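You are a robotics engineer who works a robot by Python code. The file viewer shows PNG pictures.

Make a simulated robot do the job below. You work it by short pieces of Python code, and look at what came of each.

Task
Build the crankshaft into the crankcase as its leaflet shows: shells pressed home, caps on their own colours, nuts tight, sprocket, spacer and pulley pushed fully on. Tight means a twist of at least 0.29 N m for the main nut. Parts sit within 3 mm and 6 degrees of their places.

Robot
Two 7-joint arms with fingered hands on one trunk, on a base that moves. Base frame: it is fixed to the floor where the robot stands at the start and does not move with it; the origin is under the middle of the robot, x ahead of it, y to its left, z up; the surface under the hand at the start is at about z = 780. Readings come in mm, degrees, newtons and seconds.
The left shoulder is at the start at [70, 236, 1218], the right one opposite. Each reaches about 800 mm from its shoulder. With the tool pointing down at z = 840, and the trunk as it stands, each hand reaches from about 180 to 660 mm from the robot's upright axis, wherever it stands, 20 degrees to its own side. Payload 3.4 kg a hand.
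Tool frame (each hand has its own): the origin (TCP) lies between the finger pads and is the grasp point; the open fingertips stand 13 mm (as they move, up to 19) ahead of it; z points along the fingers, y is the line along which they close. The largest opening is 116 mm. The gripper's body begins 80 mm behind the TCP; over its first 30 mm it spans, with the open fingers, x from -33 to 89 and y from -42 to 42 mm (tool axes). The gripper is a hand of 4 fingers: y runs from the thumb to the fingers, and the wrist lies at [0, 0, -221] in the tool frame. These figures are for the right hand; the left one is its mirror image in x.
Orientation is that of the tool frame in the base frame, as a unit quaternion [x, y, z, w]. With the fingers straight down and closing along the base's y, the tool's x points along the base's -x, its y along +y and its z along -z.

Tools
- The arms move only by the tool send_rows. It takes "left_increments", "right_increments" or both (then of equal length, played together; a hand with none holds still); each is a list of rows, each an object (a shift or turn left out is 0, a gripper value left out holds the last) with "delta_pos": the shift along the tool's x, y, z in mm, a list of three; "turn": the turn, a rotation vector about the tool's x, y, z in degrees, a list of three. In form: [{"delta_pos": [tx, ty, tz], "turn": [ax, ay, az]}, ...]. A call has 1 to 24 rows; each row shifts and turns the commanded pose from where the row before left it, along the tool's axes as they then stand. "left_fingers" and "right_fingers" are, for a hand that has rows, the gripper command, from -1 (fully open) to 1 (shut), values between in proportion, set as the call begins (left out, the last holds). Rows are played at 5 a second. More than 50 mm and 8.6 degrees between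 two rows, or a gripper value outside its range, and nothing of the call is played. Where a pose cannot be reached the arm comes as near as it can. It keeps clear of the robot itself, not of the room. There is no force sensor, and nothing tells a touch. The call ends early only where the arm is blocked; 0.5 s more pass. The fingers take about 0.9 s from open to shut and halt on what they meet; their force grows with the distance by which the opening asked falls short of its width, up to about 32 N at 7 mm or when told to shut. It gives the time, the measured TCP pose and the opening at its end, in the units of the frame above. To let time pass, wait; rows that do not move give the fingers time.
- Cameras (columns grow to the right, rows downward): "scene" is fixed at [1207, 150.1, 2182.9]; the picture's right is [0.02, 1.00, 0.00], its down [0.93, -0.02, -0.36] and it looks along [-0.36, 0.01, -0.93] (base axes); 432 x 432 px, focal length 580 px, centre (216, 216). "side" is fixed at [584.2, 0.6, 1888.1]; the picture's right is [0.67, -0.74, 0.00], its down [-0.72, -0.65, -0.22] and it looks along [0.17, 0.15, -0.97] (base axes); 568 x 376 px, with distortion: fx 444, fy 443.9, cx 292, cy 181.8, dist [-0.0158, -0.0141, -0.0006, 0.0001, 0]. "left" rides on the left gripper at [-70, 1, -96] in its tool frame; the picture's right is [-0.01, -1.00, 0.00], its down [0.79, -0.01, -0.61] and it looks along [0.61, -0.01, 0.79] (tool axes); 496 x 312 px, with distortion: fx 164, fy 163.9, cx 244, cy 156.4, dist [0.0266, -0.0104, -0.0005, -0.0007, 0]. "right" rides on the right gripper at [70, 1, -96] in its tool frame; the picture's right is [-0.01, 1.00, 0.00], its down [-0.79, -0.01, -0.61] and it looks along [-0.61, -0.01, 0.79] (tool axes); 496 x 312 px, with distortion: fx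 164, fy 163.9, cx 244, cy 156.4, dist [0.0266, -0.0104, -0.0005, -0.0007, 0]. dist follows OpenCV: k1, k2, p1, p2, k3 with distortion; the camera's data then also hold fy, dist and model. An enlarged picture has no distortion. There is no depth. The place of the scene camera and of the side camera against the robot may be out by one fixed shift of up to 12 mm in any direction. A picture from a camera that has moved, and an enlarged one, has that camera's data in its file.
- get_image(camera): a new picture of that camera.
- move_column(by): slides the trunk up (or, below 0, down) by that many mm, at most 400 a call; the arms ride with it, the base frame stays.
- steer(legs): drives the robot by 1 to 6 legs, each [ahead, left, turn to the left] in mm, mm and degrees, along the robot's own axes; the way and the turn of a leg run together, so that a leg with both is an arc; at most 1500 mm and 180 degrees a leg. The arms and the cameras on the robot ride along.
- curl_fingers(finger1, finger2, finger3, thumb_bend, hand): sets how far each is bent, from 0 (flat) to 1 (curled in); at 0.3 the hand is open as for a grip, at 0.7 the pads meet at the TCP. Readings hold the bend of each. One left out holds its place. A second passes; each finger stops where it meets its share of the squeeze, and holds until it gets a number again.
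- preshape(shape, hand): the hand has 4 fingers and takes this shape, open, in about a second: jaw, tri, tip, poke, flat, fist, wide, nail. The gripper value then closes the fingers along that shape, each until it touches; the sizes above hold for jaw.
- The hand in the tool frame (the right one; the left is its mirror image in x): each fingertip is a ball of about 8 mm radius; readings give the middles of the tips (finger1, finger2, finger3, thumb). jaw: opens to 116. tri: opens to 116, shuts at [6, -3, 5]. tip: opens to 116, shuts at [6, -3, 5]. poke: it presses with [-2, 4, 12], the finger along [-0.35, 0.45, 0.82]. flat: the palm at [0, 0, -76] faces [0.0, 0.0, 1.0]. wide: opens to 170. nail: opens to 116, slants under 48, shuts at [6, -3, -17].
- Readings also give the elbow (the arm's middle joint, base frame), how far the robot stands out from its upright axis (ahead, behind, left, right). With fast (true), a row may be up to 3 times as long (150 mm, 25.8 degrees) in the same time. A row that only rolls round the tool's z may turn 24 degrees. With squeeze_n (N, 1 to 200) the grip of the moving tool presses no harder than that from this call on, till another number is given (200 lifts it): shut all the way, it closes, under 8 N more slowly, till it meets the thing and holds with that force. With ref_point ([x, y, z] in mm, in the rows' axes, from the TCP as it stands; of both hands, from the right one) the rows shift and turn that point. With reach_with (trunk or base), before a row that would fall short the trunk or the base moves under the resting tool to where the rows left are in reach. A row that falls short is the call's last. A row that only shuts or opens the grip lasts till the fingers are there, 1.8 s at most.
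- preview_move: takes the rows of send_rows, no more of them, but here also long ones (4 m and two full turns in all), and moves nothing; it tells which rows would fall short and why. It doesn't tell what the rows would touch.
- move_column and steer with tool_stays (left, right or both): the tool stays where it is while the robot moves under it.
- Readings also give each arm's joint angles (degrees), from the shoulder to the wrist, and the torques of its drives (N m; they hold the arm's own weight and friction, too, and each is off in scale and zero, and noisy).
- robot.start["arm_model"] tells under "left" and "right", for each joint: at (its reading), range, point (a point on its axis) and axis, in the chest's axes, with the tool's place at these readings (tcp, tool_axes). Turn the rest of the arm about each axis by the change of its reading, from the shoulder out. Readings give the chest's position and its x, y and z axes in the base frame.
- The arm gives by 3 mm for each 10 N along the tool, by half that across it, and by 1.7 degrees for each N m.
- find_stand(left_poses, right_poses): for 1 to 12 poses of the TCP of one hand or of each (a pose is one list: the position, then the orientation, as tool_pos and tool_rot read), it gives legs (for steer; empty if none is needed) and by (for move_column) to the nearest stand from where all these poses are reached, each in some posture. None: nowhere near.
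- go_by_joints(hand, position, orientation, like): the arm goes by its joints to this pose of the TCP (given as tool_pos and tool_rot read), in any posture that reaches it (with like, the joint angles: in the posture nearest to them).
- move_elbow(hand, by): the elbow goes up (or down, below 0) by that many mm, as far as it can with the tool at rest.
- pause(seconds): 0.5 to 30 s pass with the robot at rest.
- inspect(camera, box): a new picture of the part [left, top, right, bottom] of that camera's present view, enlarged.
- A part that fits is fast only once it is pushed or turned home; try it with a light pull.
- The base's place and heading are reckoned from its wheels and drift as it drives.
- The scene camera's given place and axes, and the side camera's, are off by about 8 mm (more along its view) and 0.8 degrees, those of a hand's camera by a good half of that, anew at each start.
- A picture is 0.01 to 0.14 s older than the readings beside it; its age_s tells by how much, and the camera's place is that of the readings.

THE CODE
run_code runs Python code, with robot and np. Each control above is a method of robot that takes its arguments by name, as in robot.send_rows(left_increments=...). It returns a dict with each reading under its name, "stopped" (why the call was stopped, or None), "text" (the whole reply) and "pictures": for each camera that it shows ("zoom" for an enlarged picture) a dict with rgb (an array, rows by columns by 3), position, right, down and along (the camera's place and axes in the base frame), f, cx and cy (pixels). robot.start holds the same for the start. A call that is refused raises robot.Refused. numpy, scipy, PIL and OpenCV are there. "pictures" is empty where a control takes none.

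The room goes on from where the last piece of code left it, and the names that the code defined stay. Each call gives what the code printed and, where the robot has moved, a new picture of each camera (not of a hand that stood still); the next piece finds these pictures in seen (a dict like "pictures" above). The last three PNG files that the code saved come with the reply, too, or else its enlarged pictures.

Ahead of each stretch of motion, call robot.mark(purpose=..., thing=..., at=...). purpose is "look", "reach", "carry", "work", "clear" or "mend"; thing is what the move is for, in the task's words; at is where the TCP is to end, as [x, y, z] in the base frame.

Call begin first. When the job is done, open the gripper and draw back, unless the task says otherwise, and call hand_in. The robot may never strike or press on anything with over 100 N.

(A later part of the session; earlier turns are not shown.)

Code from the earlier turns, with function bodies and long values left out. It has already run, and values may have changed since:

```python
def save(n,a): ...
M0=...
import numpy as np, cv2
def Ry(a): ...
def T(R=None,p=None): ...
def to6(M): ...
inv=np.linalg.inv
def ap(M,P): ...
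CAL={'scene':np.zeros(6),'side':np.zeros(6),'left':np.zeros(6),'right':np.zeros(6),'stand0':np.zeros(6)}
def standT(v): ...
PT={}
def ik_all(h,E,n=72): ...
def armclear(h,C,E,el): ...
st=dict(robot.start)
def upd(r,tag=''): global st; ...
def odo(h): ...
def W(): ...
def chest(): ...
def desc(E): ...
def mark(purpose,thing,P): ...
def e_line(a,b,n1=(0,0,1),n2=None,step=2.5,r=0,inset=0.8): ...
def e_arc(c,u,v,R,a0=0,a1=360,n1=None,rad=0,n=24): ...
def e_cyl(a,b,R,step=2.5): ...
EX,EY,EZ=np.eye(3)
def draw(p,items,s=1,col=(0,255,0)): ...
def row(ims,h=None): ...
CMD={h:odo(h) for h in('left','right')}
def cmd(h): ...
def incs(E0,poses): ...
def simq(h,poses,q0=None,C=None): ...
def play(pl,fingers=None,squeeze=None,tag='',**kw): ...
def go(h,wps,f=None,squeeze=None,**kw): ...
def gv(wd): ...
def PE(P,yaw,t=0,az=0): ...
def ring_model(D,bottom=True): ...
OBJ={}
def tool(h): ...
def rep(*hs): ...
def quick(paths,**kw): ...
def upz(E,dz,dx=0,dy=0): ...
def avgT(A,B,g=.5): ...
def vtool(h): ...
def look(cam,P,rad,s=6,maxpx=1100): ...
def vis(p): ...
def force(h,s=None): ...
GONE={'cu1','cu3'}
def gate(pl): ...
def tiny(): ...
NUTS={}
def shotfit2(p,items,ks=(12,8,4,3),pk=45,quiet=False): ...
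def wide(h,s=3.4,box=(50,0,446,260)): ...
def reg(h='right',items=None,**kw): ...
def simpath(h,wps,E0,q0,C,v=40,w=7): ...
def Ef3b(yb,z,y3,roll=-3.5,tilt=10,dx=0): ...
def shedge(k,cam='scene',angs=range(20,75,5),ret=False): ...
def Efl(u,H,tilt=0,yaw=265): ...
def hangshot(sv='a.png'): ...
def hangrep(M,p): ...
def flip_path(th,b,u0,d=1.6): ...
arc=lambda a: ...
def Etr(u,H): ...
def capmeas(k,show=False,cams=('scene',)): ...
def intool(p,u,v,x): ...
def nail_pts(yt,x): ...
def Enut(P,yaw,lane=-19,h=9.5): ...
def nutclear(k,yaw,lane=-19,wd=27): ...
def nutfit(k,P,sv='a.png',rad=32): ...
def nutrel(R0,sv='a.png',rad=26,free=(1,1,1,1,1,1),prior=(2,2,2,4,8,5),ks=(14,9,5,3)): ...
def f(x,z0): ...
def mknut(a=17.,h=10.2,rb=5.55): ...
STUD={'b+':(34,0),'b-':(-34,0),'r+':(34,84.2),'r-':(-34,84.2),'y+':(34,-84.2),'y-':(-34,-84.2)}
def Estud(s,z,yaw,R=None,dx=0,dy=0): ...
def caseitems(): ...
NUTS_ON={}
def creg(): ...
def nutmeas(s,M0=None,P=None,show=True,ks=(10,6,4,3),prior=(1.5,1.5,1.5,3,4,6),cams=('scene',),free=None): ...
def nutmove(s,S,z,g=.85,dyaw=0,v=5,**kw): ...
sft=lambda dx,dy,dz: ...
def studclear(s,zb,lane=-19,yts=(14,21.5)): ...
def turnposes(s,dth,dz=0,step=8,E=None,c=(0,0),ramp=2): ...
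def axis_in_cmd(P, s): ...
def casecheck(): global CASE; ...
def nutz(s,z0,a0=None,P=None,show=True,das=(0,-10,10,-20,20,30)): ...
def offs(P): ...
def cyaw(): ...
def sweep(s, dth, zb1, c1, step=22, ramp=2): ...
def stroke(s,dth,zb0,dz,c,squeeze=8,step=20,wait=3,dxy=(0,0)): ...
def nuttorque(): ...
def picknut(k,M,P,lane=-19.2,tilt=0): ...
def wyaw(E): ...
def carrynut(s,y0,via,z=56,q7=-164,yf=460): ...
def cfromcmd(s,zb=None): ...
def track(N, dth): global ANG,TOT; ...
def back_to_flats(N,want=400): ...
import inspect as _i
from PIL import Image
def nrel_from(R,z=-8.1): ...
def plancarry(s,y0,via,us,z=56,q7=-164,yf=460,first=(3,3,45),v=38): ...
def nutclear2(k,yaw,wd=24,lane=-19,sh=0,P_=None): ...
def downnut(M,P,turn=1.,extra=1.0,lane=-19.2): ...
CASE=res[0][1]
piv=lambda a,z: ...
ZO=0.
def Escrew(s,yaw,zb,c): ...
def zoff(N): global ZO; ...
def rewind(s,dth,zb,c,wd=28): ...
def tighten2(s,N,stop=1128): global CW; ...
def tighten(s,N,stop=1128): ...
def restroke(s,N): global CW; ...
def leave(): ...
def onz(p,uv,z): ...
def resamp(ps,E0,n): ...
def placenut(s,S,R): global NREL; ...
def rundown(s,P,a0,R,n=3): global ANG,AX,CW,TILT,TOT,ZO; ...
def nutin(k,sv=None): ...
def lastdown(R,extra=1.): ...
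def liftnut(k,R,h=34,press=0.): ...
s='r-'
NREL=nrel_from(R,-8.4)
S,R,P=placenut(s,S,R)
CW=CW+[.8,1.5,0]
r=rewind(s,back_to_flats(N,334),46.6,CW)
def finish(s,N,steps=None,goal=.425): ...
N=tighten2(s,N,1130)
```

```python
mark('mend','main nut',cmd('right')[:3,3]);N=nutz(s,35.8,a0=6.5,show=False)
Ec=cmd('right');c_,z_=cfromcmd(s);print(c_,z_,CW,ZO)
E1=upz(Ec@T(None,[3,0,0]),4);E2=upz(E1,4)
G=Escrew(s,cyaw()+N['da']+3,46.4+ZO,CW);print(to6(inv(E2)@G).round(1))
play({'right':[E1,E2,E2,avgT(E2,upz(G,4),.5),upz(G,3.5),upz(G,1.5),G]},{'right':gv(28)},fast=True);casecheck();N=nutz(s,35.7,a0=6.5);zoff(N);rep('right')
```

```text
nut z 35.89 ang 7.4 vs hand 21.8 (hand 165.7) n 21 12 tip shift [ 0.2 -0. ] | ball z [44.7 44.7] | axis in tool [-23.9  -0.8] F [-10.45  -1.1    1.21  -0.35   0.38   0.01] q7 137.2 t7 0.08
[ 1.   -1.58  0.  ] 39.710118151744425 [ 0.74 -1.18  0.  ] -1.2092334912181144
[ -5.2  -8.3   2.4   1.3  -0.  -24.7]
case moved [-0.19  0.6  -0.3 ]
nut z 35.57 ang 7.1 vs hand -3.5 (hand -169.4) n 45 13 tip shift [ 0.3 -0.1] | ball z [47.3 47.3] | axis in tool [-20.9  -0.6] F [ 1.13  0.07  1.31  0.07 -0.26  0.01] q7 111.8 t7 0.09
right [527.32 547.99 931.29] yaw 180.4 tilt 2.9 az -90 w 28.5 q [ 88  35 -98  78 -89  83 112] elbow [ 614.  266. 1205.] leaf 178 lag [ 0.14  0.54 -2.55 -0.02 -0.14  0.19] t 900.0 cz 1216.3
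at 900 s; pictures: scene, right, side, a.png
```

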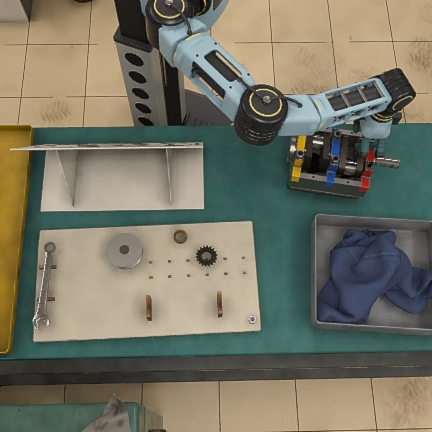

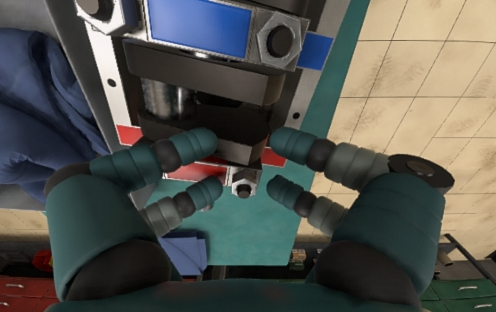

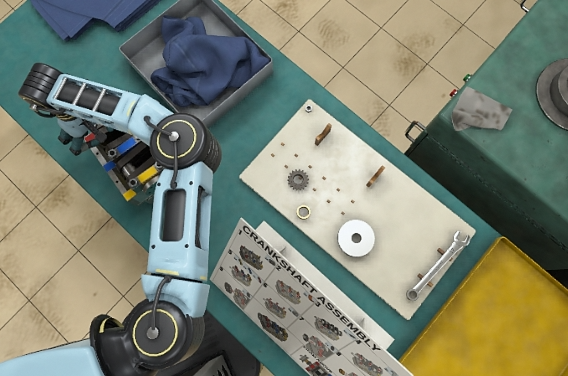

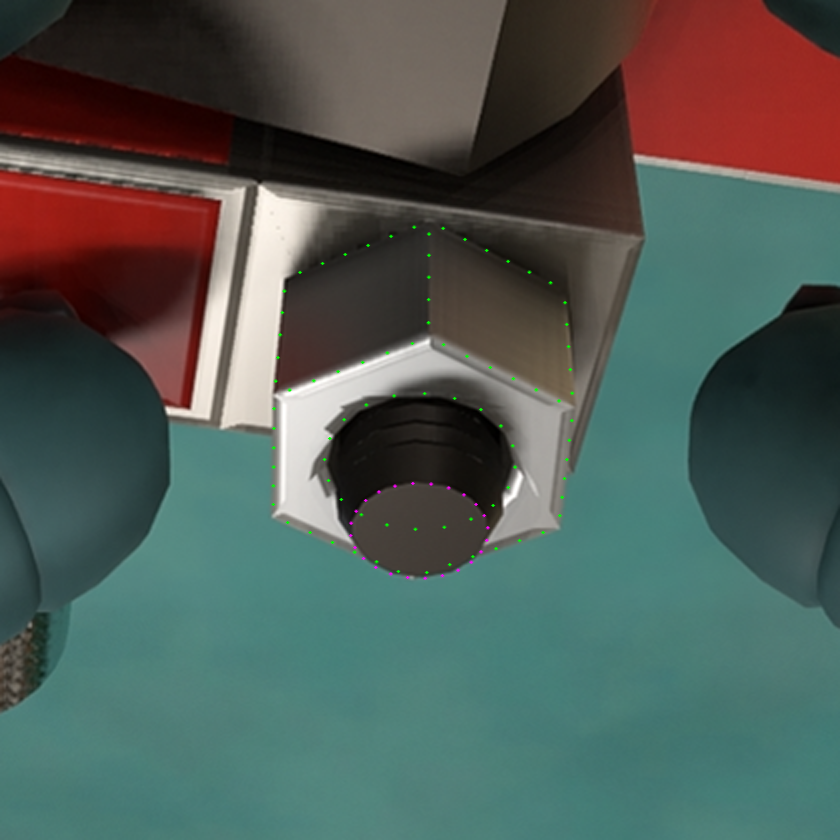

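```python
mark('work','main nut',cmd('right')[:3,3]);ANG=N['a']
d=N['ax']-[-18.4,-.3];E=cmd('right')@T(None,[*(.95*d),max(0,N['zb']-45.2)]);E2=E@T(None,[0,0,1.4])
play({'right':[E]*4+[avgT(E,E2,.5),E2,E2,E2]},{'right':1},200);N=nutz(s,35.7,a0=N['a'],show=False);print('T %.2f'%nuttorque())
def twist(s,N,dth,fx=-5,fz=5):
    w=force('right');c=axis_in_cmd(N['P'],s);dz=-np.clip((fz-w[2])/2.5,0,1.2);dx=np.clip((fx-w[0])/4.,-.9,0.3)
    E=cmd('right');sh=T(None,E[:3,0]*dx*[1,1,0]);a_=N['a']
    play({'right':[sh@e for e in turnposes(s,dth,dz,step=8,c=c,ramp=1)]});N=nutz(s,35.8);track(N,dth);t=nuttorque();print('   T %.2f adv %.1f'%(t,(a_-N['a']+20)%60-20));N['T']=t;return N
N=twist(s,N,11)
for dth in(5,4,4):
    if N['T']>.44 or N['zb']>47 or N['da']>14.5 or N['ax'][0]<-20.5: break
    N=twist(s,N,dth)
casecheck()
```

```text
nut z 35.60 ang 6.8 vs hand -4.1 (hand -169.2) n 31 13 tip shift [ 0.4 -0. ] | ball z [45.4 44.5] | axis in tool [-16.9  -0.6] F [-0.58 -1.18 -0.01 -0.02 -0.27  0.  ] q7 111.4 t7 0.08
T -0.02
nut z 35.67 ang 6.3 vs hand 6.3 (hand 179.9) n 24 13 tip shift [ 0.2 -0.3] | ball z [45.9 45.8] | axis in tool [-18.   -0.9] F [-3.77  1.57  4.01  0.14  0.17  0.28] q7 121.9 t7 0.36
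   total 1117  expected z 35.64
   T 0.31 adv 0.5
nut z 35.62 ang 3.7 vs hand 8.6 (hand 175.0) n 25 12 tip shift [-0.1 -0.4] | ball z [46.2 45.7] | axis in tool [-17.9  -1. ] F [-1.04  0.86  2.91  0.01  0.09  0.32] q7 126.7 t7 0.4
   total 1120  expected z 35.63
   T 0.34 adv 2.6
nut z 35.70 ang 2.9 vs hand 11.8 (hand 171.1) n 36 14 tip shift [-0.4 -1.1] | ball z [45.9 45.3] | axis in tool [-17.   -1.3] F [-3.56  1.5   5.65  0.26  0.29  0.41] q7 130.5 t7 0.49
   total 1121  expected z 35.63
   T 0.44 adv 0.8
nut z 35.78 ang 5.2 vs hand 18.3 (hand 166.9) n 44 13 tip shift [0.5 0.2] | ball z [44.8 44.9] | axis in tool [-12.3  -1.3] F [ 7.48  0.34  4.15  0.03 -0.08  0.  ] q7 135.0 t7 0.08
   total 1119  expected z 35.64
   T 0.01 adv -2.3
case moved [ 0.02  0.16 -0.06]
at 906 s; pictures: scene, right, side, a.png
```

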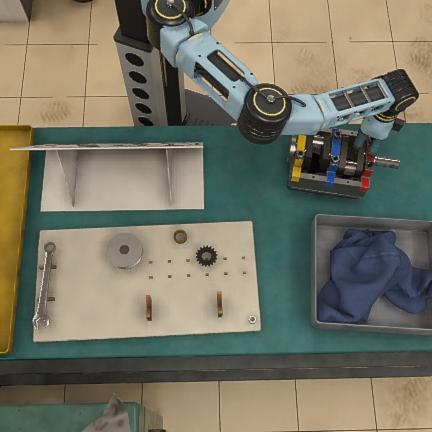

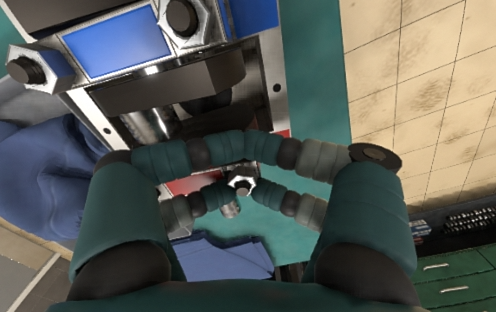

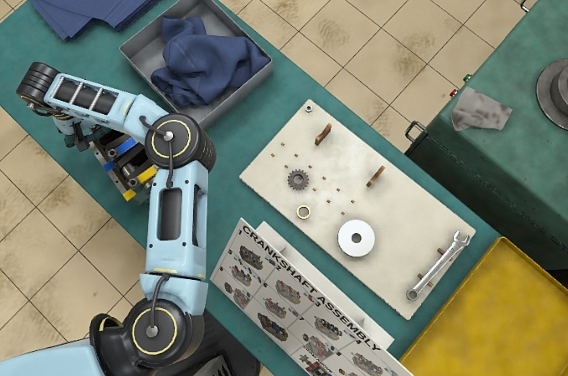

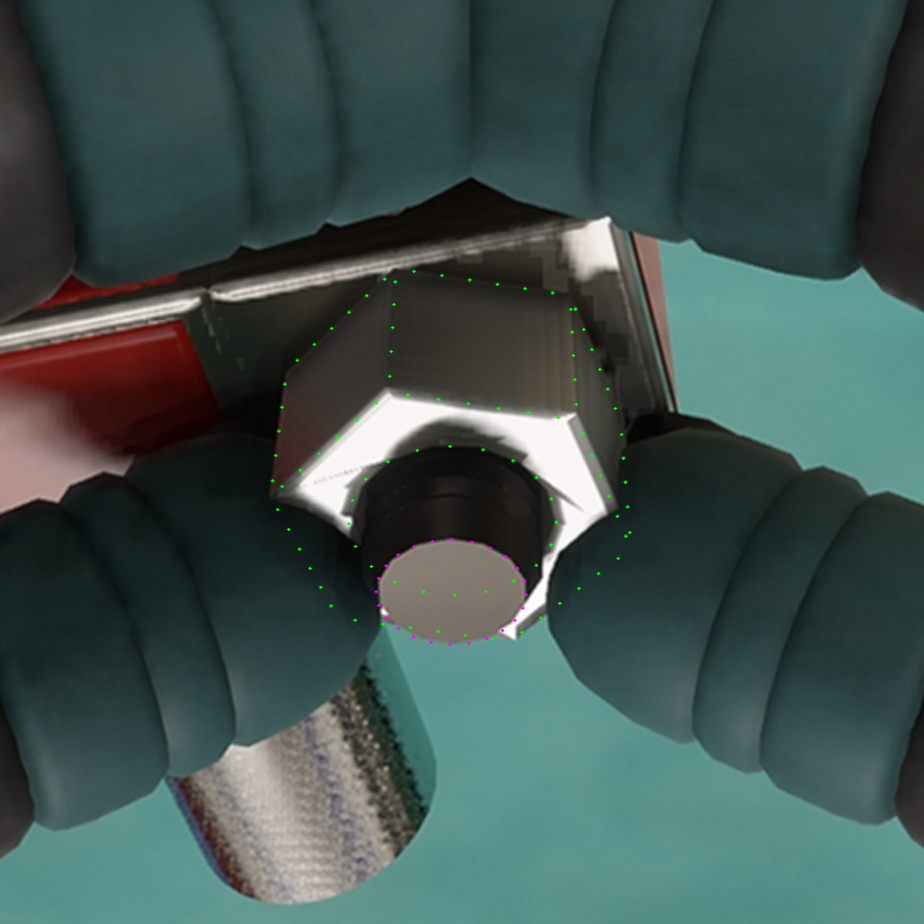

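```python
NUTS_ON['r-']=5.2
a=look('scene',np.array([771,165,797.]),36);b=look('side',np.array([771,165,797.]),36);c=look('side',np.array([719,98,797.]),30)
save('a.png',row([a['rgb'],b['rgb'],c['rgb']],600))
I=M0['R_all']['rgb'];Image.fromarray(np.clip(I[90:250,660:820],0,255).astype(np.uint8)).resize((960,960),Image.BICUBIC).save('b.png')
print([k for k in M0][:60]);print(PT['spr'],OBJ['spa'],OBJ['pul']);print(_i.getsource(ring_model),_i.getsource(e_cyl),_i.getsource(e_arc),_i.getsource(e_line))
```

```text
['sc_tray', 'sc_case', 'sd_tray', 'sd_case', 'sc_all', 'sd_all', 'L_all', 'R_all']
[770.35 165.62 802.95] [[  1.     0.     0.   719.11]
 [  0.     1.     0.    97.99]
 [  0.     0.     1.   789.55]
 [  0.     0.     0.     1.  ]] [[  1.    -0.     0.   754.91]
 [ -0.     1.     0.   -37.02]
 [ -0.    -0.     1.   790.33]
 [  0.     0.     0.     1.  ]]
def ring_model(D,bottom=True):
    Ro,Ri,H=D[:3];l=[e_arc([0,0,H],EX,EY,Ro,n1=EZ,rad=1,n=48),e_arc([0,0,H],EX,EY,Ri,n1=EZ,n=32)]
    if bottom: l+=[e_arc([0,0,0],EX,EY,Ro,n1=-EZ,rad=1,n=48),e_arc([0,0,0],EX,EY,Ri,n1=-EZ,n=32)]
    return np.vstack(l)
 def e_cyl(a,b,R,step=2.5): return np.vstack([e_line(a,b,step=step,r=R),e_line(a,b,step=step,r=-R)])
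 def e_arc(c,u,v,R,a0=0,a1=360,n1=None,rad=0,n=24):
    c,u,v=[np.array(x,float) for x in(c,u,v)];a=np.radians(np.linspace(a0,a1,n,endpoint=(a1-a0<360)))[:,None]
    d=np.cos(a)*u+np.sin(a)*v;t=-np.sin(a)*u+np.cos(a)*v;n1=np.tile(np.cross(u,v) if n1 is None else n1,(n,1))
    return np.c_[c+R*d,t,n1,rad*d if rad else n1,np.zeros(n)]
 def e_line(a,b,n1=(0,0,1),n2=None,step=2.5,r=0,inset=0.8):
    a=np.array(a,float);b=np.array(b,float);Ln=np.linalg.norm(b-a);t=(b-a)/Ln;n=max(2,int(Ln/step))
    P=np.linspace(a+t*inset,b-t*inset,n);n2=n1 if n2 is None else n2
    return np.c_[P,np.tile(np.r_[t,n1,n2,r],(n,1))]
at 906 s; pictures: a.png, b.png
```

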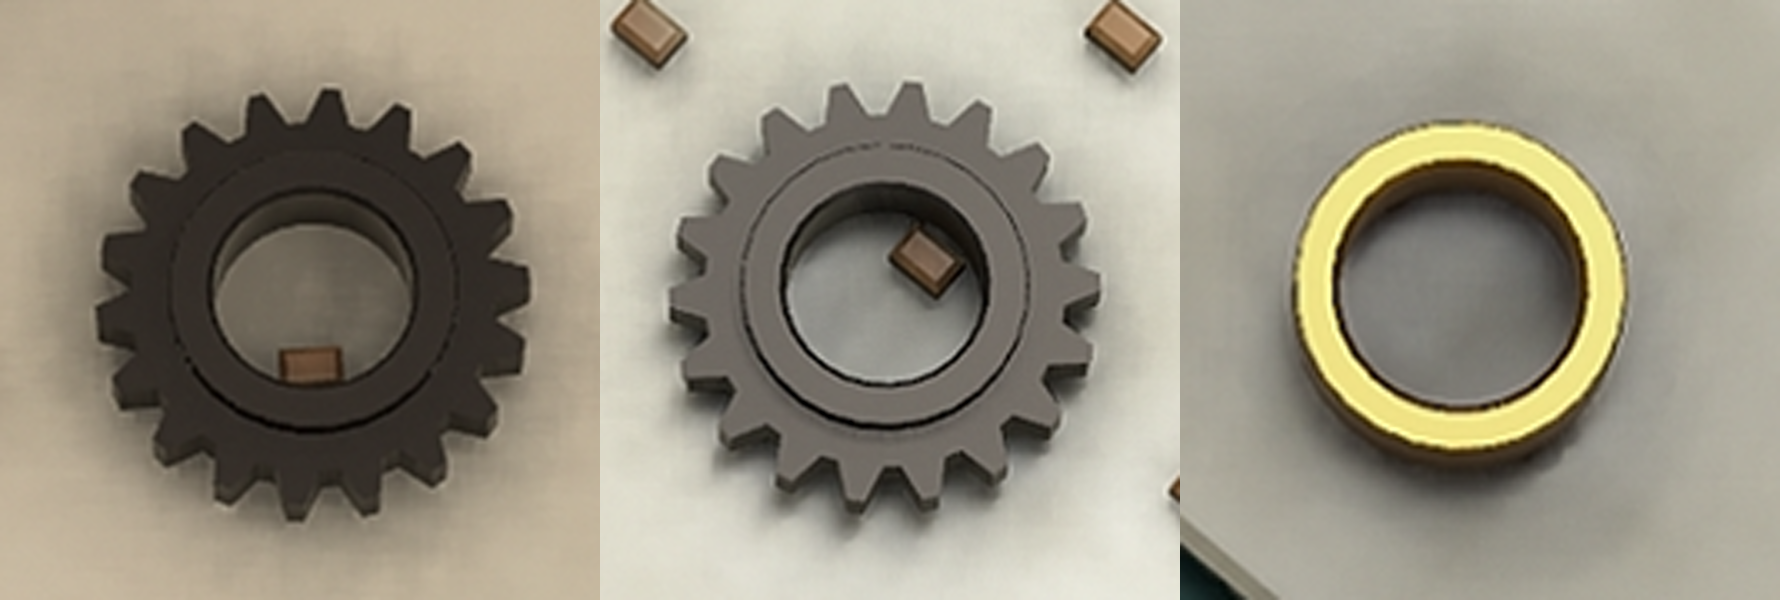

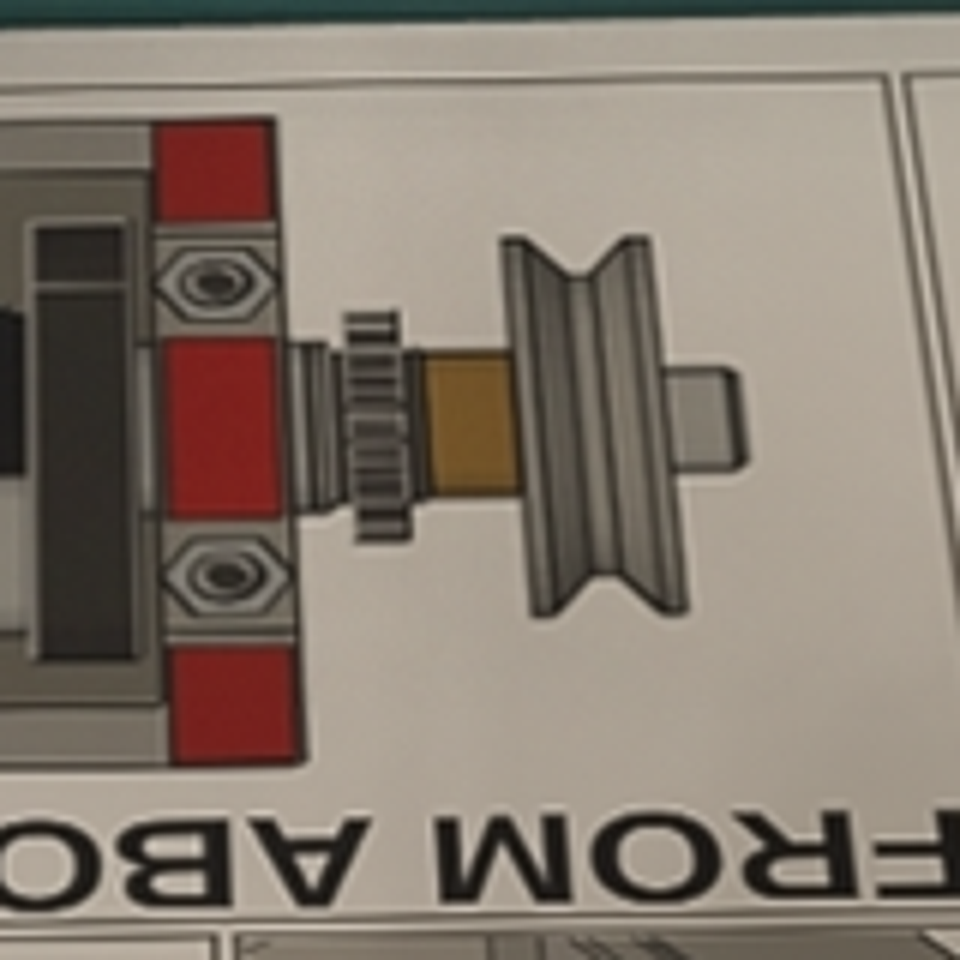

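```python
def Epart(C,az,tilt=45,lane=-19,zb=5):
    # pinch centre at C; fingers point along azimuth az, tilted from the vertical; idle lane above
    d=np.array([np.cos(np.radians(az)),np.sin(np.radians(az)),0]);t=np.radians(tilt)
    z=d*np.sin(t)-EZ*np.cos(t);x=d*np.cos(t)+EZ*np.sin(t);return T(np.c_[x,np.cross(z,x),z],C)@T(None,[-lane,0,-zb])
def Enose(y,tilt=45,lane=-19,zb=5,roll=0,z0=-.6):
    t=np.radians(tilt);z=np.array([0,-np.cos(t),-np.sin(t)]);x=np.array([0,np.sin(t),-np.cos(t)])
    return CASE@T(Ry(roll),[0,y,z0])@T(np.c_[x,np.cross(z,x),z])@T(None,[-lane,0,-zb])
EZ=np.array(EZ,float)
for dy,dzc in((230,0),(260,0),(260,40)):
    C2=T(None,[0,dy,dzc])@chest();print('--- shift',dy,dzc)
    q=np.array(st['right_joint angles'],float);E=upz(cmd('right'),60)
    for u in np.linspace(0,1,12): q=simq('right',[E],q,T(None,[0,dy*u,dzc*u])@chest())[0][0]
    print('stay',np.round(q))
    G=Enut(NUTS['n5'][:3,3],123);print(nutclear2('n5',123),nutclear2('n5',183),nutclear2('n5',63))
    q=simpath('right',[PE([700,470,1000],140),PE([850,340,940],130),upz(G,50),G],E,q,C2)
    q=simpath('right',[upz(G,60),(PE([850,340,940],200),36,14),(PE([720,470,1000],330),36,14),(Estud('r+',80,425),36,14),Estud('r+',45,425)],G,q,C2)
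    ps=[PE(ap(CASE,[*STUD['r+'],45]),425-d)@T(None,-NREL[:3,3]) for d in np.arange(0,330,15)];sq=simq('right',ps,q,C2);q=sq[-1][0];E=ps[-1]
    print('sweep leaf',round(min(x[3] for x in sq)),'q6',round(max(x[0][5] for x in sq)),'q4',round(max(x[0][3] for x in sq)),np.round(sq[-1][0]),np.round(sq[-1][1]))
    for nm,C_ in(('spr',[770.4,165.6,798.5]),('spa',[719,98,798.5]),('pul',[755,-37,800.5])):
        for az in(-60,-90):
            G=Epart(C_,az);sl=ik_all('right',inv(C2)@G,36);sl=sl[(sl[:,5]>0)&(sl[:,9]>-150)]
            print(nm,az,[(tuple(np.round(r_[:7]).astype(int).tolist()),round(armclear('right',C2,G,r_[7:]))) for r_ in sl[::4]])
    for y in(178,107):
        G=Enose(y);sl=ik_all('right',inv(C2)@G,36);sl=sl[(sl[:,5]>0)];print('nose',y,[(tuple(np.round(r_[:7]).astype(int).tolist()),int(ap(C2,r_[7:])[2])) for r_ in sl[::2]])
```

```text
--- shift 230 0
stay [ 94.  79. -97. 136. -89.  89. 149.]
[('rest196', -10.0), ('h5', 58.7), ('h4', 79.4)] [('rest196', 19.7), ('h5', 57.0), ('h4', 58.8)] [('rest196', 8.5), ('h5', 55.0), ('h4', 57.2)]
18 leaf 154 err 0.0 end [  77   84 -147   43  -28   49   60] [ 669.  263. 1184.] margin [71 32  0  8 71 23 25]
26 leaf 158 err 0.0 end [  87   83  -99  129  -98   81 -131] [ 675.  283. 1210.] margin [77 33  0 14 66 24 41]
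sweep leaf 191 q6 81 q4 132 [ 102.   92. -114.  127.  -93.   79.  168.] [ 665.  242. 1210.]
spr -60 [((64, 6, 125, 108, 127, 26, -90), 128), ((97, 35, 141, 108, -141, 16, 141), 128), ((130, 61, 137, 108, -125, 40, 96), 128), ((-50, 119, -43, 108, -125, 40, 96), 128), ((43, 107, -110, 108, -135, 63, 71), 121), ((102, 130, -142, 108, -154, 82, 45), 45)]
spr -90 [((64, 13, 120, 92, 74, 43, -22), 152), ((89, 31, 137, 92, 13, 23, 14), 152), ((115, 55, 145, 92, -63, 35, 66), 152), ((-60, 54, 35, 92, -139, 98, 54), 50), ((-57, 119, -35, 92, -73, 42, 70), 152), ((30, 101, -93, 92, -104, 69, 71), 152), ((112, 120, -145, 92, -131, 93, 58), 73)]
spa -60 [((62, 14, 134, 115, 155, 32, -123), 55), ((116, 60, 134, 115, -150, 36, 127), 55), ((-49, 115, -55, 115, -147, 40, 116), 55), ((45, 114, -124, 115, -148, 58, 80), 55), ((89, 139, -141, 115, -159, 73, 49), 14)]
spa -90 [((65, 18, 128, 102, 88, 31, -43), 91), ((92, 41, 138, 102, -6, 8, 25), 91), ((130, 65, 130, 102, -90, 33, 84), 91), ((-50, 115, -50, 102, -90, 33, 84), 91), ((43, 109, -115, 102, -112, 61, 76), 91), ((97, 130, -139, 102, -135, 86, 59), 44)]
pul -60 [((50, 43, 142, 93, 153, 35, -136), 60), ((34, 108, -134, 93, -157, 30, 94), 65), ((74, 132, -143, 93, -152, 43, 52), 37)]
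pul -90 [((47, 41, 134, 80, 93, 34, -52), 111), ((75, 61, 142, 80, 36, 12, -26), 125), ((144, 79, 106, 80, -76, 23, 57), 120), ((0, 101, -103, 80, -86, 29, 59), 117), ((72, 118, -142, 80, -114, 52, 52), 90), ((101, 139, -135, 80, -138, 72, 37), 38)]
nose 178 [((73, -17, 90, 34, 74, 113, -120), 1136), ((79, -16, 111, 34, 55, 108, -117), 1154), ((84, -13, 131, 34, 37, 104, -114), 1170), ((87, 12, -142, 34, -45, 106, -91), 1177), ((82, 16, -122, 34, -63, 110, -87), 1163)]
nose 107 [((100, -21, 145, 71, 28, 85, -121), 1239), ((92, 34, -128, 71, -60, 99, -73), 1208), ((79, 39, -104, 71, -76, 109, -69), 1164)]
--- shift 260 0
stay [ 94.  86. -97. 142. -90.  89. 148.]
[('rest196', -10.0), ('h5', 58.7), ('h4', 79.4)] [('rest196', 19.7), ('h5', 57.0), ('h4', 58.8)] [('rest196', 8.5), ('h5', 55.0), ('h4', 57.2)]
18 leaf 150 err 0.0 end [  71   84 -147   40  -19   50   53] [ 668.  289. 1180.] margin [62 27  0  2 71 23 26]
26 leaf 169 err 0.0 end [  79   90  -92  134  -99   81 -132] [ 668.  281. 1211.] margin [83 28  1  9 65 27 40]
sweep leaf 169 q6 86 q4 137 [ 135.  100. -146.  136. -102.   86.  171.] [ 654.  250. 1179.]
spr -60 [((61, 9, 125, 107, 133, 29, -96), 128), ((94, 38, 139, 107, -156, 17, 155), 128), ((131, 63, 132, 107, -131, 37, 99), 128), ((-33, 112, -58, 107, -131, 43, 91), 128), ((64, 114, -127, 107, -141, 64, 64), 111), ((105, 138, -140, 107, -159, 80, 37), 44)]
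spr -90 [((60, 16, 120, 91, 79, 42, -28), 152), ((86, 34, 136, 91, 21, 21, 6), 152), ((114, 57, 142, 91, -63, 32, 64), 152), ((-65, 53, 38, 91, -139, 94, 52), 60), ((-56, 117, -40, 91, -74, 38, 69), 152), ((35, 103, -101, 91, -104, 65, 69), 152), ((107, 122, -142, 91, -131, 89, 56), 82)]
spa -60 [((64, 24, 137, 112, 161, 33, -137), 55), ((154, 71, 105, 112, -152, 42, 109), 55), ((1, 108, -96, 112, -150, 46, 99), 55), ((70, 127, -139, 112, -154, 61, 64), 44)]
spa -90 [((60, 22, 128, 100, 94, 33, -49), 91), ((88, 44, 137, 100, 19, 6, 0), 91), ((130, 67, 126, 100, -91, 29, 83), 91), ((-64, 119, -47, 100, -83, 22, 82), 91), ((21, 108, -103, 100, -108, 50, 77), 91), ((84, 126, -137, 100, -129, 76, 62), 68)]
pul -60 [((48, 51, 147, 88, 153, 33, -143), 64), ((85, 143, -140, 88, -153, 43, 35), 17)]
pul -90 [((-57, 27, 61, 75, -162, 78, 14), 0), ((65, 64, 147, 75, 49, 14, -37), 124), ((140, 82, 105, 75, -67, 19, 48), 119), ((37, 102, -136, 75, -89, 30, 53), 110), ((80, 123, -145, 75, -116, 52, 46), 80), ((105, 142, -132, 75, -142, 70, 30), 27)]
nose 178 [((86, -22, 122, 53, 45, 99, -123), 1183), ((93, -16, 142, 53, 28, 94, -117), 1209), ((91, 23, -135, 53, -52, 101, -83), 1201), ((83, 28, -114, 53, -69, 109, -78), 1172)]
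nose 107 [((102, 34, -142, 80, -53, 91, -74), 1241), ((88, 43, -119, 80, -68, 101, -68), 1196), ((70, 46, -91, 80, -83, 113, -65), 1144)]
--- shift 260 40
stay [  89.   85. -101.  141.  -98.   84.  148.]
[('rest196', -10.0), ('h5', 58.7), ('h4', 79.4)] [('rest196', 19.7), ('h5', 57.0), ('h4', 58.8)] [('rest196', 8.5), ('h5', 55.0), ('h4', 57.2)]
18 leaf 191 err 0.0 end [  38   69 -139   19   11   55   45] [ 655.  313. 1154.] margin [69 28  0  3 66 31 26]
26 leaf 202 err 0.0 end [  77   88  -98  131 -105   75 -131] [ 670.  290. 1245.] margin [84 30  0 11 59 34 41]
sweep leaf 170 q6 82 q4 134 [ 130.  107. -147.  133. -107.   82.  168.] [ 639.  227. 1198.]
spr -60 [((60, 13, 132, 100, 136, 21, -101), 128), ((123, 72, 144, 100, -131, 41, 95), 128), ((5, 99, -85, 100, -135, 52, 82), 128)]
spr -90 [((60, 20, 127, 84, 71, 36, -19), 152), ((82, 40, 145, 84, 0, 21, 25), 152), ((-53, 49, 30, 84, -146, 92, 49), 67), ((38, 95, -108, 84, -103, 61, 70), 152)]
spa -60 [((105, 70, 144, 105, -152, 37, 124), 55), ((-20, 100, -78, 105, -150, 45, 104), 55)]
spa -90 [((59, 26, 135, 93, 87, 26, -41), 91), ((107, 69, 146, 93, -88, 27, 84), 91), ((-57, 28, 42, 93, -162, 91, 38), 29), ((52, 102, -131, 93, -112, 54, 77), 91), ((118, 146, -141, 93, -154, 88, 44), 27)]
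pul -60 [((96, 144, -145, 80, -158, 43, 33), 16)]
pul -90 [((-54, 30, 54, 66, -161, 72, 18), 6), ((106, 133, -147, 66, -134, 61, 37), 55)]
nose 178 [((59, -20, 68, 44, 93, 114, -126), 1130), ((68, -22, 89, 44, 74, 107, -125), 1156), ((76, -20, 111, 44, 56, 101, -122), 1181), ((83, -16, 131, 44, 38, 96, -117), 1204), ((86, 16, -144, 44, -45, 97, -88), 1216), ((80, 22, -123, 44, -63, 103, -84), 1197), ((72, 25, -102, 44, -81, 110, -81), 1172)]
nose 107 [((96, -22, 144, 75, 30, 78, -122), 1260), ((89, 37, -130, 75, -63, 93, -72), 1233), ((74, 42, -105, 75, -78, 104, -68), 1189)]
at 906 s; pictures: none, as the robot has not moved
```

```python
ps=leave();E0=ps[-1];G=Enut(NUTS['n5'][:3,3],183)
r=play({'right':ps},{'right':gv(27)},5)
mark('reach','main nut',G[:3,3])
Ew=PE([740,450,985],178);pl=quick({'right':[(upz(E0,16,25,-10),25,14),(Ew,42,14)]});assert gate(pl);play(pl);rep('right')
h_=np.radians(st['robot x, y, heading'][2]);dw=inv(W())[:3,:3]@np.array([-3,250,0.]);leg=[float(dw[0]*np.cos(h_)+dw[1]*np.sin(h_)),float(-dw[0]*np.sin(h_)+dw[1]*np.cos(h_)),0.];print(leg)
r=upd(robot.steer(legs=[leg],tool_stays='right'),'steer');print(r['text'][:120],st['robot x, y, heading'],st['chest position'])
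for h in('left','right'): CMD[h]=odo(h)
rep('right');casecheck();tiny()
```

```text
right 9 rows; min leaf 173 max err 0.0 end [ 92  62 -95  76 -88  87  84] [ 671.  153. 1221.] margin [78 57 52 63 76 26 38]
right [741.83 449.32 986.3 ] yaw 177.7 tilt 0.3 az -161 w 27.3 q [ 92  62 -94  76 -88  88  84] elbow [ 672.  151. 1221.] leaf 173 lag [ 0.61 -1.85 -1.3  -0.29  0.11  0.28] t 910.4 cz 1217.6
[231.41625421355502, 94.63353564887042, 0.0]
clock: 916.1
left_tool_pos: [28.6, 827.2, 1096.9]
left_tool_rot: [-0.566, 0.824, -0.001, -0.001]
left_grip_width: 115.9
 [155.7, 372.1, 68.9] [153.3, 372.4, 1217.1]
right [743.06 453.86 986.88] yaw 177.9 tilt 0.3 az -155 w 27.3 q [ 93 113 -94 116 -91  90  73] elbow [ 615.  177. 1212.] leaf 167 lag [-0.27 -0.09 -0.02 -0.07 -0.01 -0.03] t 916.1 cz 1217.1
case moved [-0.04  0.1  -0.02]
at 916 s; pictures: scene, right, left, side, z.png
```

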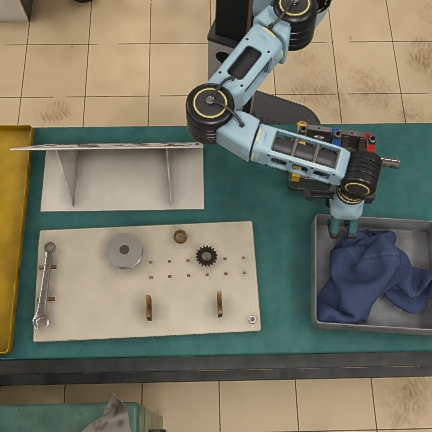

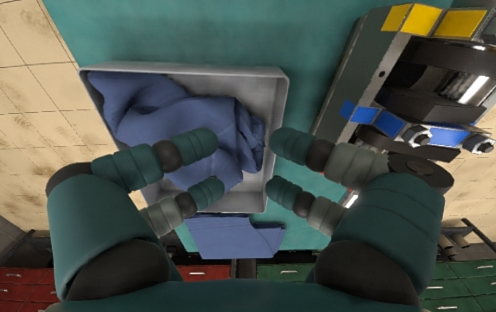

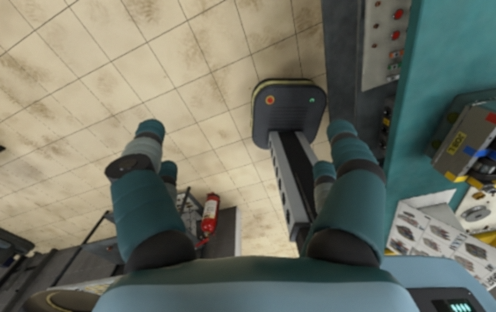

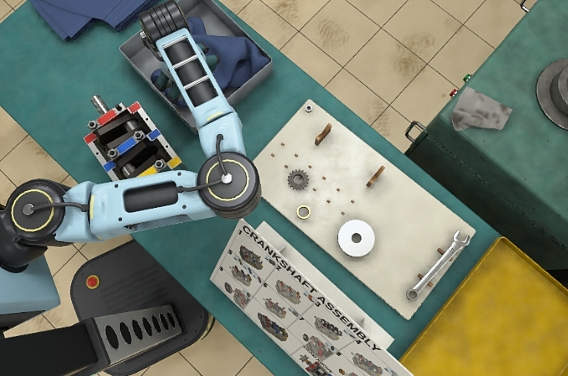

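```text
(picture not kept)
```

```python
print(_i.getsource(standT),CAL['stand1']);CAL['stand2']=np.array(CAL['stand1'],float).copy();STAND='stand2'
P=wide('right',box=(50,0,496,260));shotfit2(P,caseitems(),pk=0,ks=(24,14,8,4,3));D=vis(P)@inv(tool('right'));print(desc(vis(P)),desc(tool('right')))
save('a.png',draw(P,caseitems()));P2a=(vis(P),vtool('right').copy())
G=Enut(NUTS['n5'][:3,3],183)
q=simpath('right',[(PE([850,350,940],181),36,10),(upz(G,60,-8,10),30,10),(upz(G,28),12,10),G],cmd('right'),None,chest())
```

```text
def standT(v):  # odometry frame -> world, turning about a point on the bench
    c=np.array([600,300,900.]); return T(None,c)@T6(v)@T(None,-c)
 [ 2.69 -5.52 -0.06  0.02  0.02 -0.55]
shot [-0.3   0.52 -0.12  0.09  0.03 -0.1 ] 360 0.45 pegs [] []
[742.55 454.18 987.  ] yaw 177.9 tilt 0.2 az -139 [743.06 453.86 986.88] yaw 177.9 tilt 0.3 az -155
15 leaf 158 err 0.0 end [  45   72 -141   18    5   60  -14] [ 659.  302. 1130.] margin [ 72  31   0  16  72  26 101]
at 916 s; pictures: a.png
```

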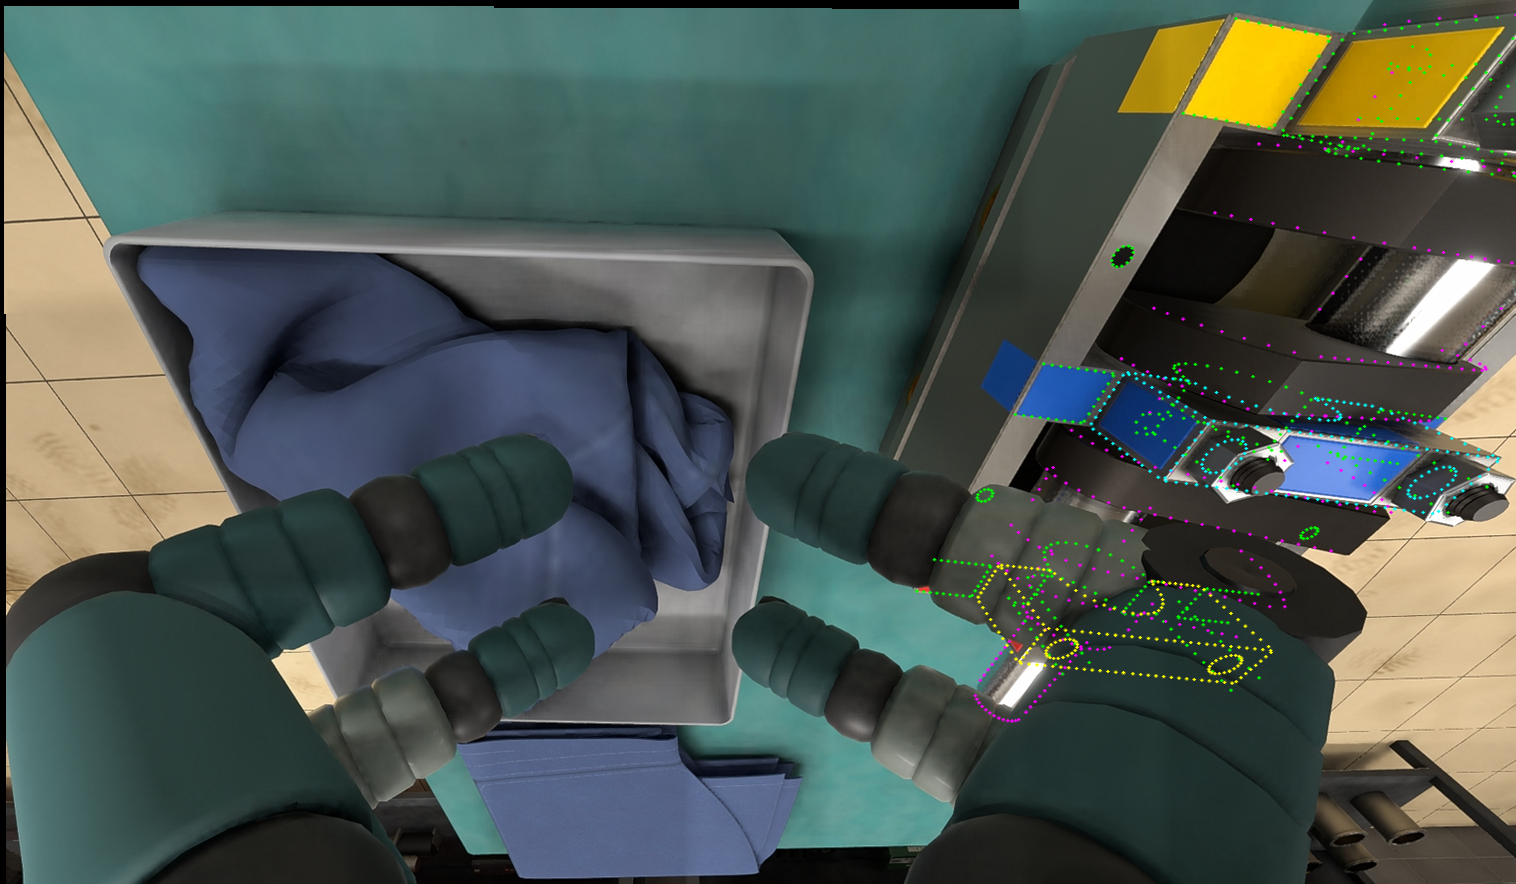

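```python
pl=quick({'right':[(PE([850,350,940],181),36,10),(upz(G,60,-8,10),30,10),(upz(G,22),12,10)]});assert gate(pl)
play(pl,{'right':gv(24)},5);rep('right')
P=reg(ks=(18,10,6,4,3));M=nutfit('n5',P,rad=30);R=nutin('n5')
```

```text
right 15 rows; min leaf 158 max err 0.0 end [  68   81 -146   31  -14   56   -9] [ 667.  289. 1172.] margin [ 72  31   0  29  72  26 101]
right [934.09 254.34 803.09] yaw 182.8 tilt 0.1 az 161 w 24.0 q [  65   80 -147   30  -10   56  -10] elbow [ 667.  295. 1168.] leaf 193 lag [-0.73 -2.18  1.41 -0.09 -0.04  0.16] t 920.1 cz 1218.8
shot [ 3.    0.73 -1.99 -0.   -0.01  0.  ] 60 0.41 pegs [] []
[933.52 251.31 805.08] yaw 182.8 tilt 0.1 az 155 | read [934.09 254.34 803.09] yaw 182.8 tilt 0.1 az 161 | cmd [931.95 253.5  804.5 ] yaw 183.0 tilt 0.0 az -91
nut change [ 0.1 -0.1  0.   0.   0.   2.1] in tool [ -21.3    1.4   15.1   -0.     0.1 -152.6]
nut in tool [-19.7   1.4  13.1] axis [-0.  0. -1.] n 40
at 920 s; pictures: scene, right, side, a.png
```

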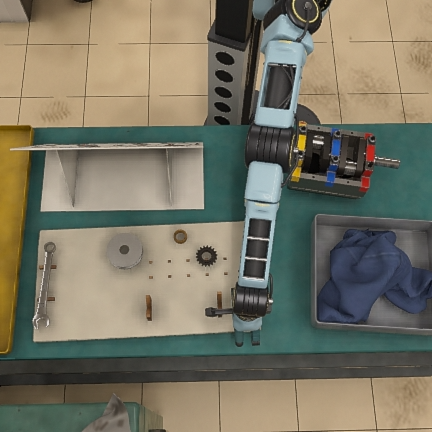

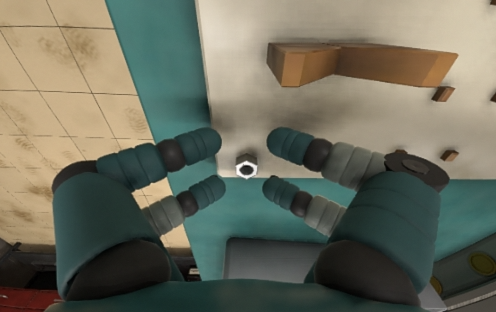

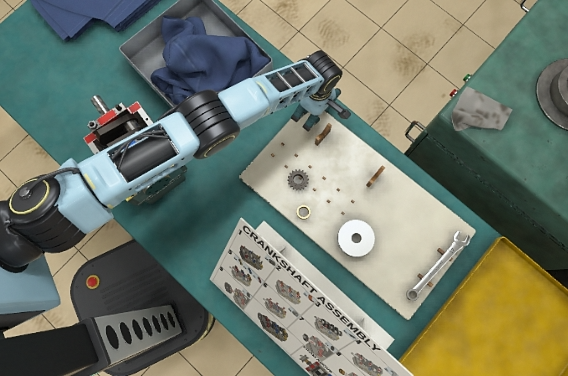

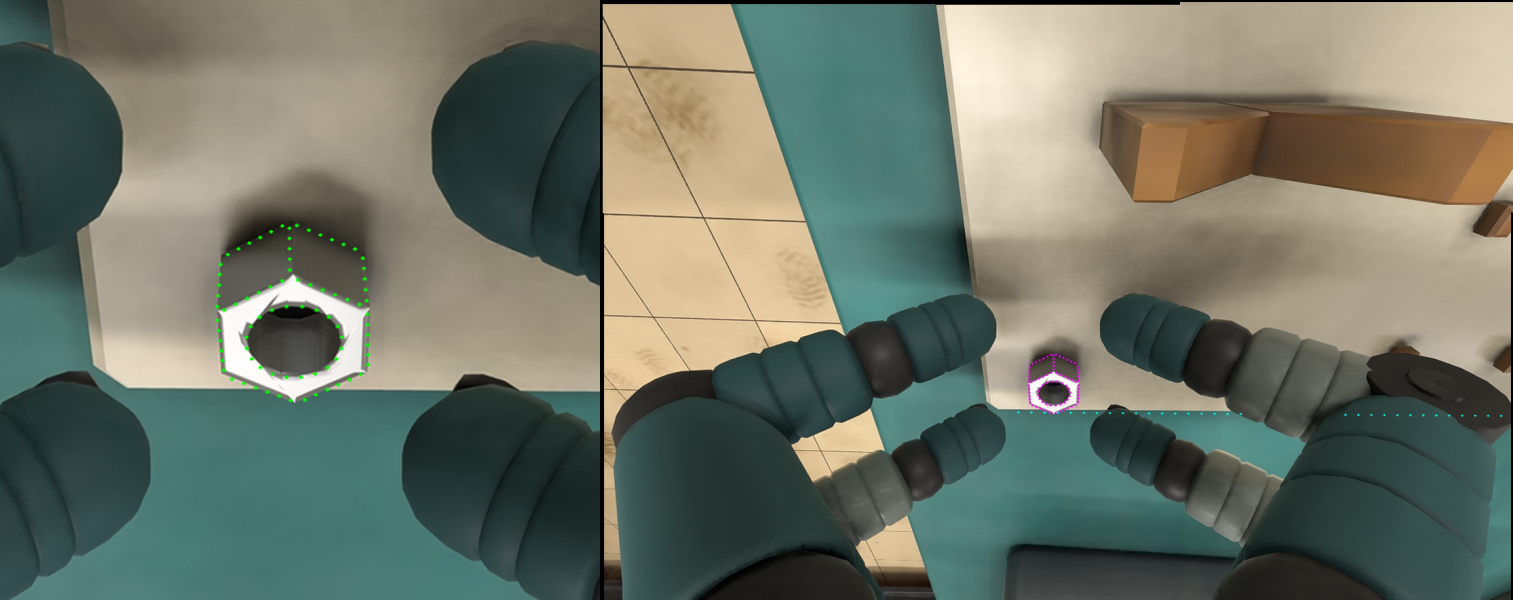

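```python
R=lastdown(R,1.3)
```

```text
nut in tool [-20.1  -0.5  -8.2] axis [ 0. -0. -1.] n 34
force [-0.  -1.   1.1 -0.1 -0.   0. ] [ 0.2 -0.3  0.4  0.   0.   0.1] lag [ 1.4  1.9 -0.8  0.1 -0.1  0.1] [930.98 253.13 781.19] yaw 182.8 tilt 0.1 az 113
at 922 s; pictures: scene, right, side, a.png
```

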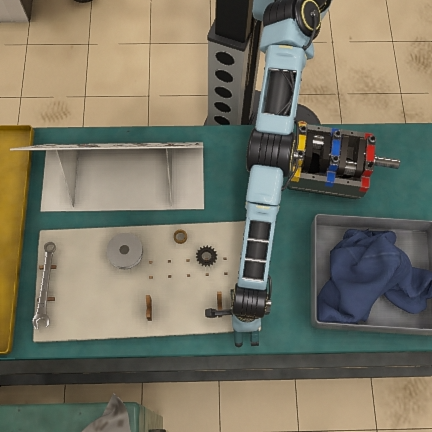

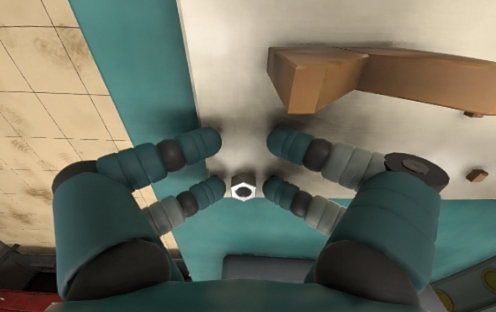

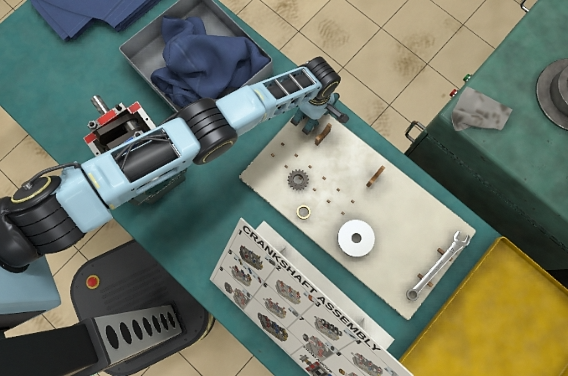

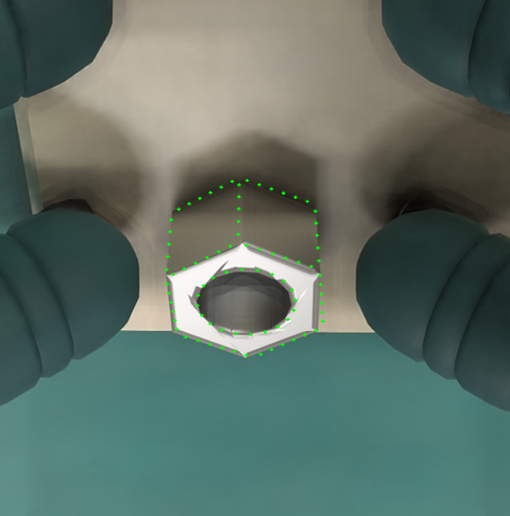

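```python
s='r+';mark('carry','main nut',Estud(s,40,450)[:3,3])
E=cmd('right')@T(None,[-.7,0,1.6]);play({'right':[E]*8},{'right':1},5);print(st['right_fingertips'],force('right').round(1),desc(tool('right')))
assert st['right_fingertips'][1][1]-st['right_fingertips'][2][1]<33.5
GONE.add('n5');go('right',[upz(cmd('right'),48)],v=8,sm=.6)
q,R=nutrel(R,'a.png',prior=(.6,2,.6,4,8,5),rad=22);print(st['right_fingertips']);NREL=nrel_from(R,-8.4);print(NREL[:3,3]);rep('right')
pl,ok=plancarry(s,183,[[880,320,900],[790,410,970],[690,490,1005]],[.15,.42,.72],first=(-6,4,14),yf=455,v=30,z=60,q7=-160)
```

```text
[[19.1, 7.2, -18.2], [-19.6, 14.6, -17.9], [-18.6, -15.4, -18.9], [19.5, -5.4, -18.1]] [0.1 0.4 1.6 0.  0.  0. ] [930.78 255.06 780.59] yaw 182.8 tilt 0.2 az 116
nut in tool [-20.6  -0.8  -8.4] axis [-0.    0.05 -1.  ] n 29
[[19.1, 7.2, -18.2], [-19.6, 14.6, -17.9], [-18.6, -15.4, -18.9], [19.5, -5.4, -18.1]]
[-20.56  -0.52  -8.4 ]
right [931.25 255.76 829.39] yaw 182.8 tilt 0.1 az 156 w 3.1 q [  70   91 -124   41  -43   58    1] elbow [ 661.  259. 1194.] leaf 187 lag [-1.21 -0.67 -1.2  -0.07 -0.03  0.2 ] t 925.8 cz 1216.7
yaw 453 24 rows leaf 181 err 0.0 q7 [2, 2, -9, -27, -47, -67, -88, -108, -127, -145, -159, -160] q6 [58, 61, 67, 72, 77, 81, 84, 87, 87, 86, 85, 83] [  73.   90.  -83.  135.  -97.   83. -160.] [ 667.  270. 1212.]
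 sweep leaf 199 err 0.0 [ 72.  94. -85. 136. -99.  80. 153.] [ 662.  255. 1215.]
at 926 s; pictures: scene, right, side, a.png
```

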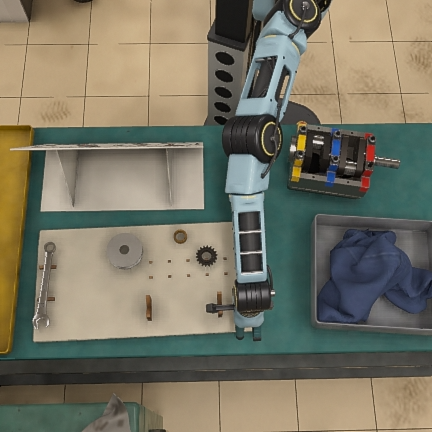

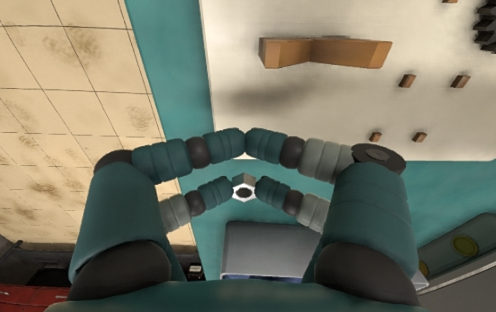

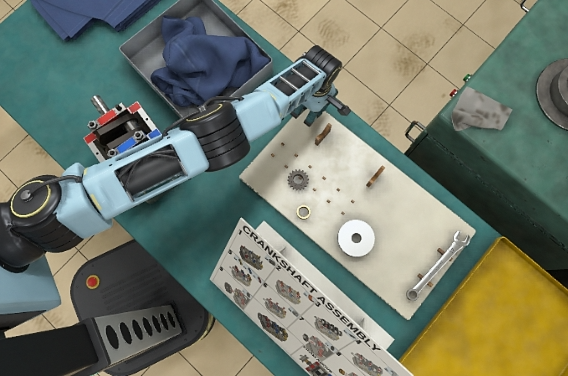

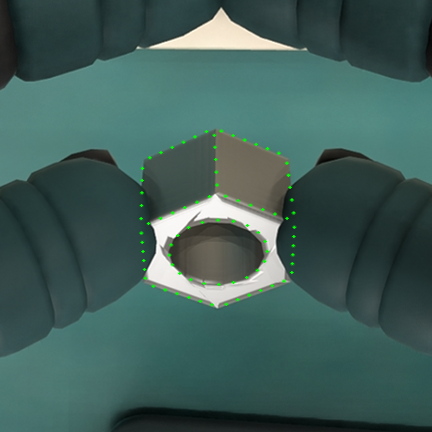

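```python
ps=pl['right'][2::3]+[pl['right'][-1]]+[PE(ap(CASE,[*STUD[s],38]),453-d)@T(None,-NREL[:3,3]) for d in np.arange(0,320,26)]
t=robot.preview_move(right_increments=incs(cmd('right'),ps))['text'].split('\n')[0];print(t);assert 'every row is in reach' in t and ok
play(pl,fast=True);rep('right');S,R,P=nutmeas(s)
```

```text
every row is in reach
right [573.82 561.09 951.49] yaw 93.3 tilt 0.1 az -51 w 3.1 q [  68   90  -77  135  -96   84 -160] elbow [ 667.  273. 1210.] leaf 207 lag [ 0.31  2.93  0.19  0.09 -0.06 -0.1 ] t 931.6 cz 1214.5
nut vs stud [-1.31  1.64 60.26] axis [ 1.2 -1.3] ang 103.7 | in tool [-20.   -0.3  -8.7] [-0.8 -1.8] [60, 41] F [-0.92 -0.82  1.33 -0.25  0.21 -0.02] q7 -159.9
at 932 s; pictures: scene, right, side, a.png
```

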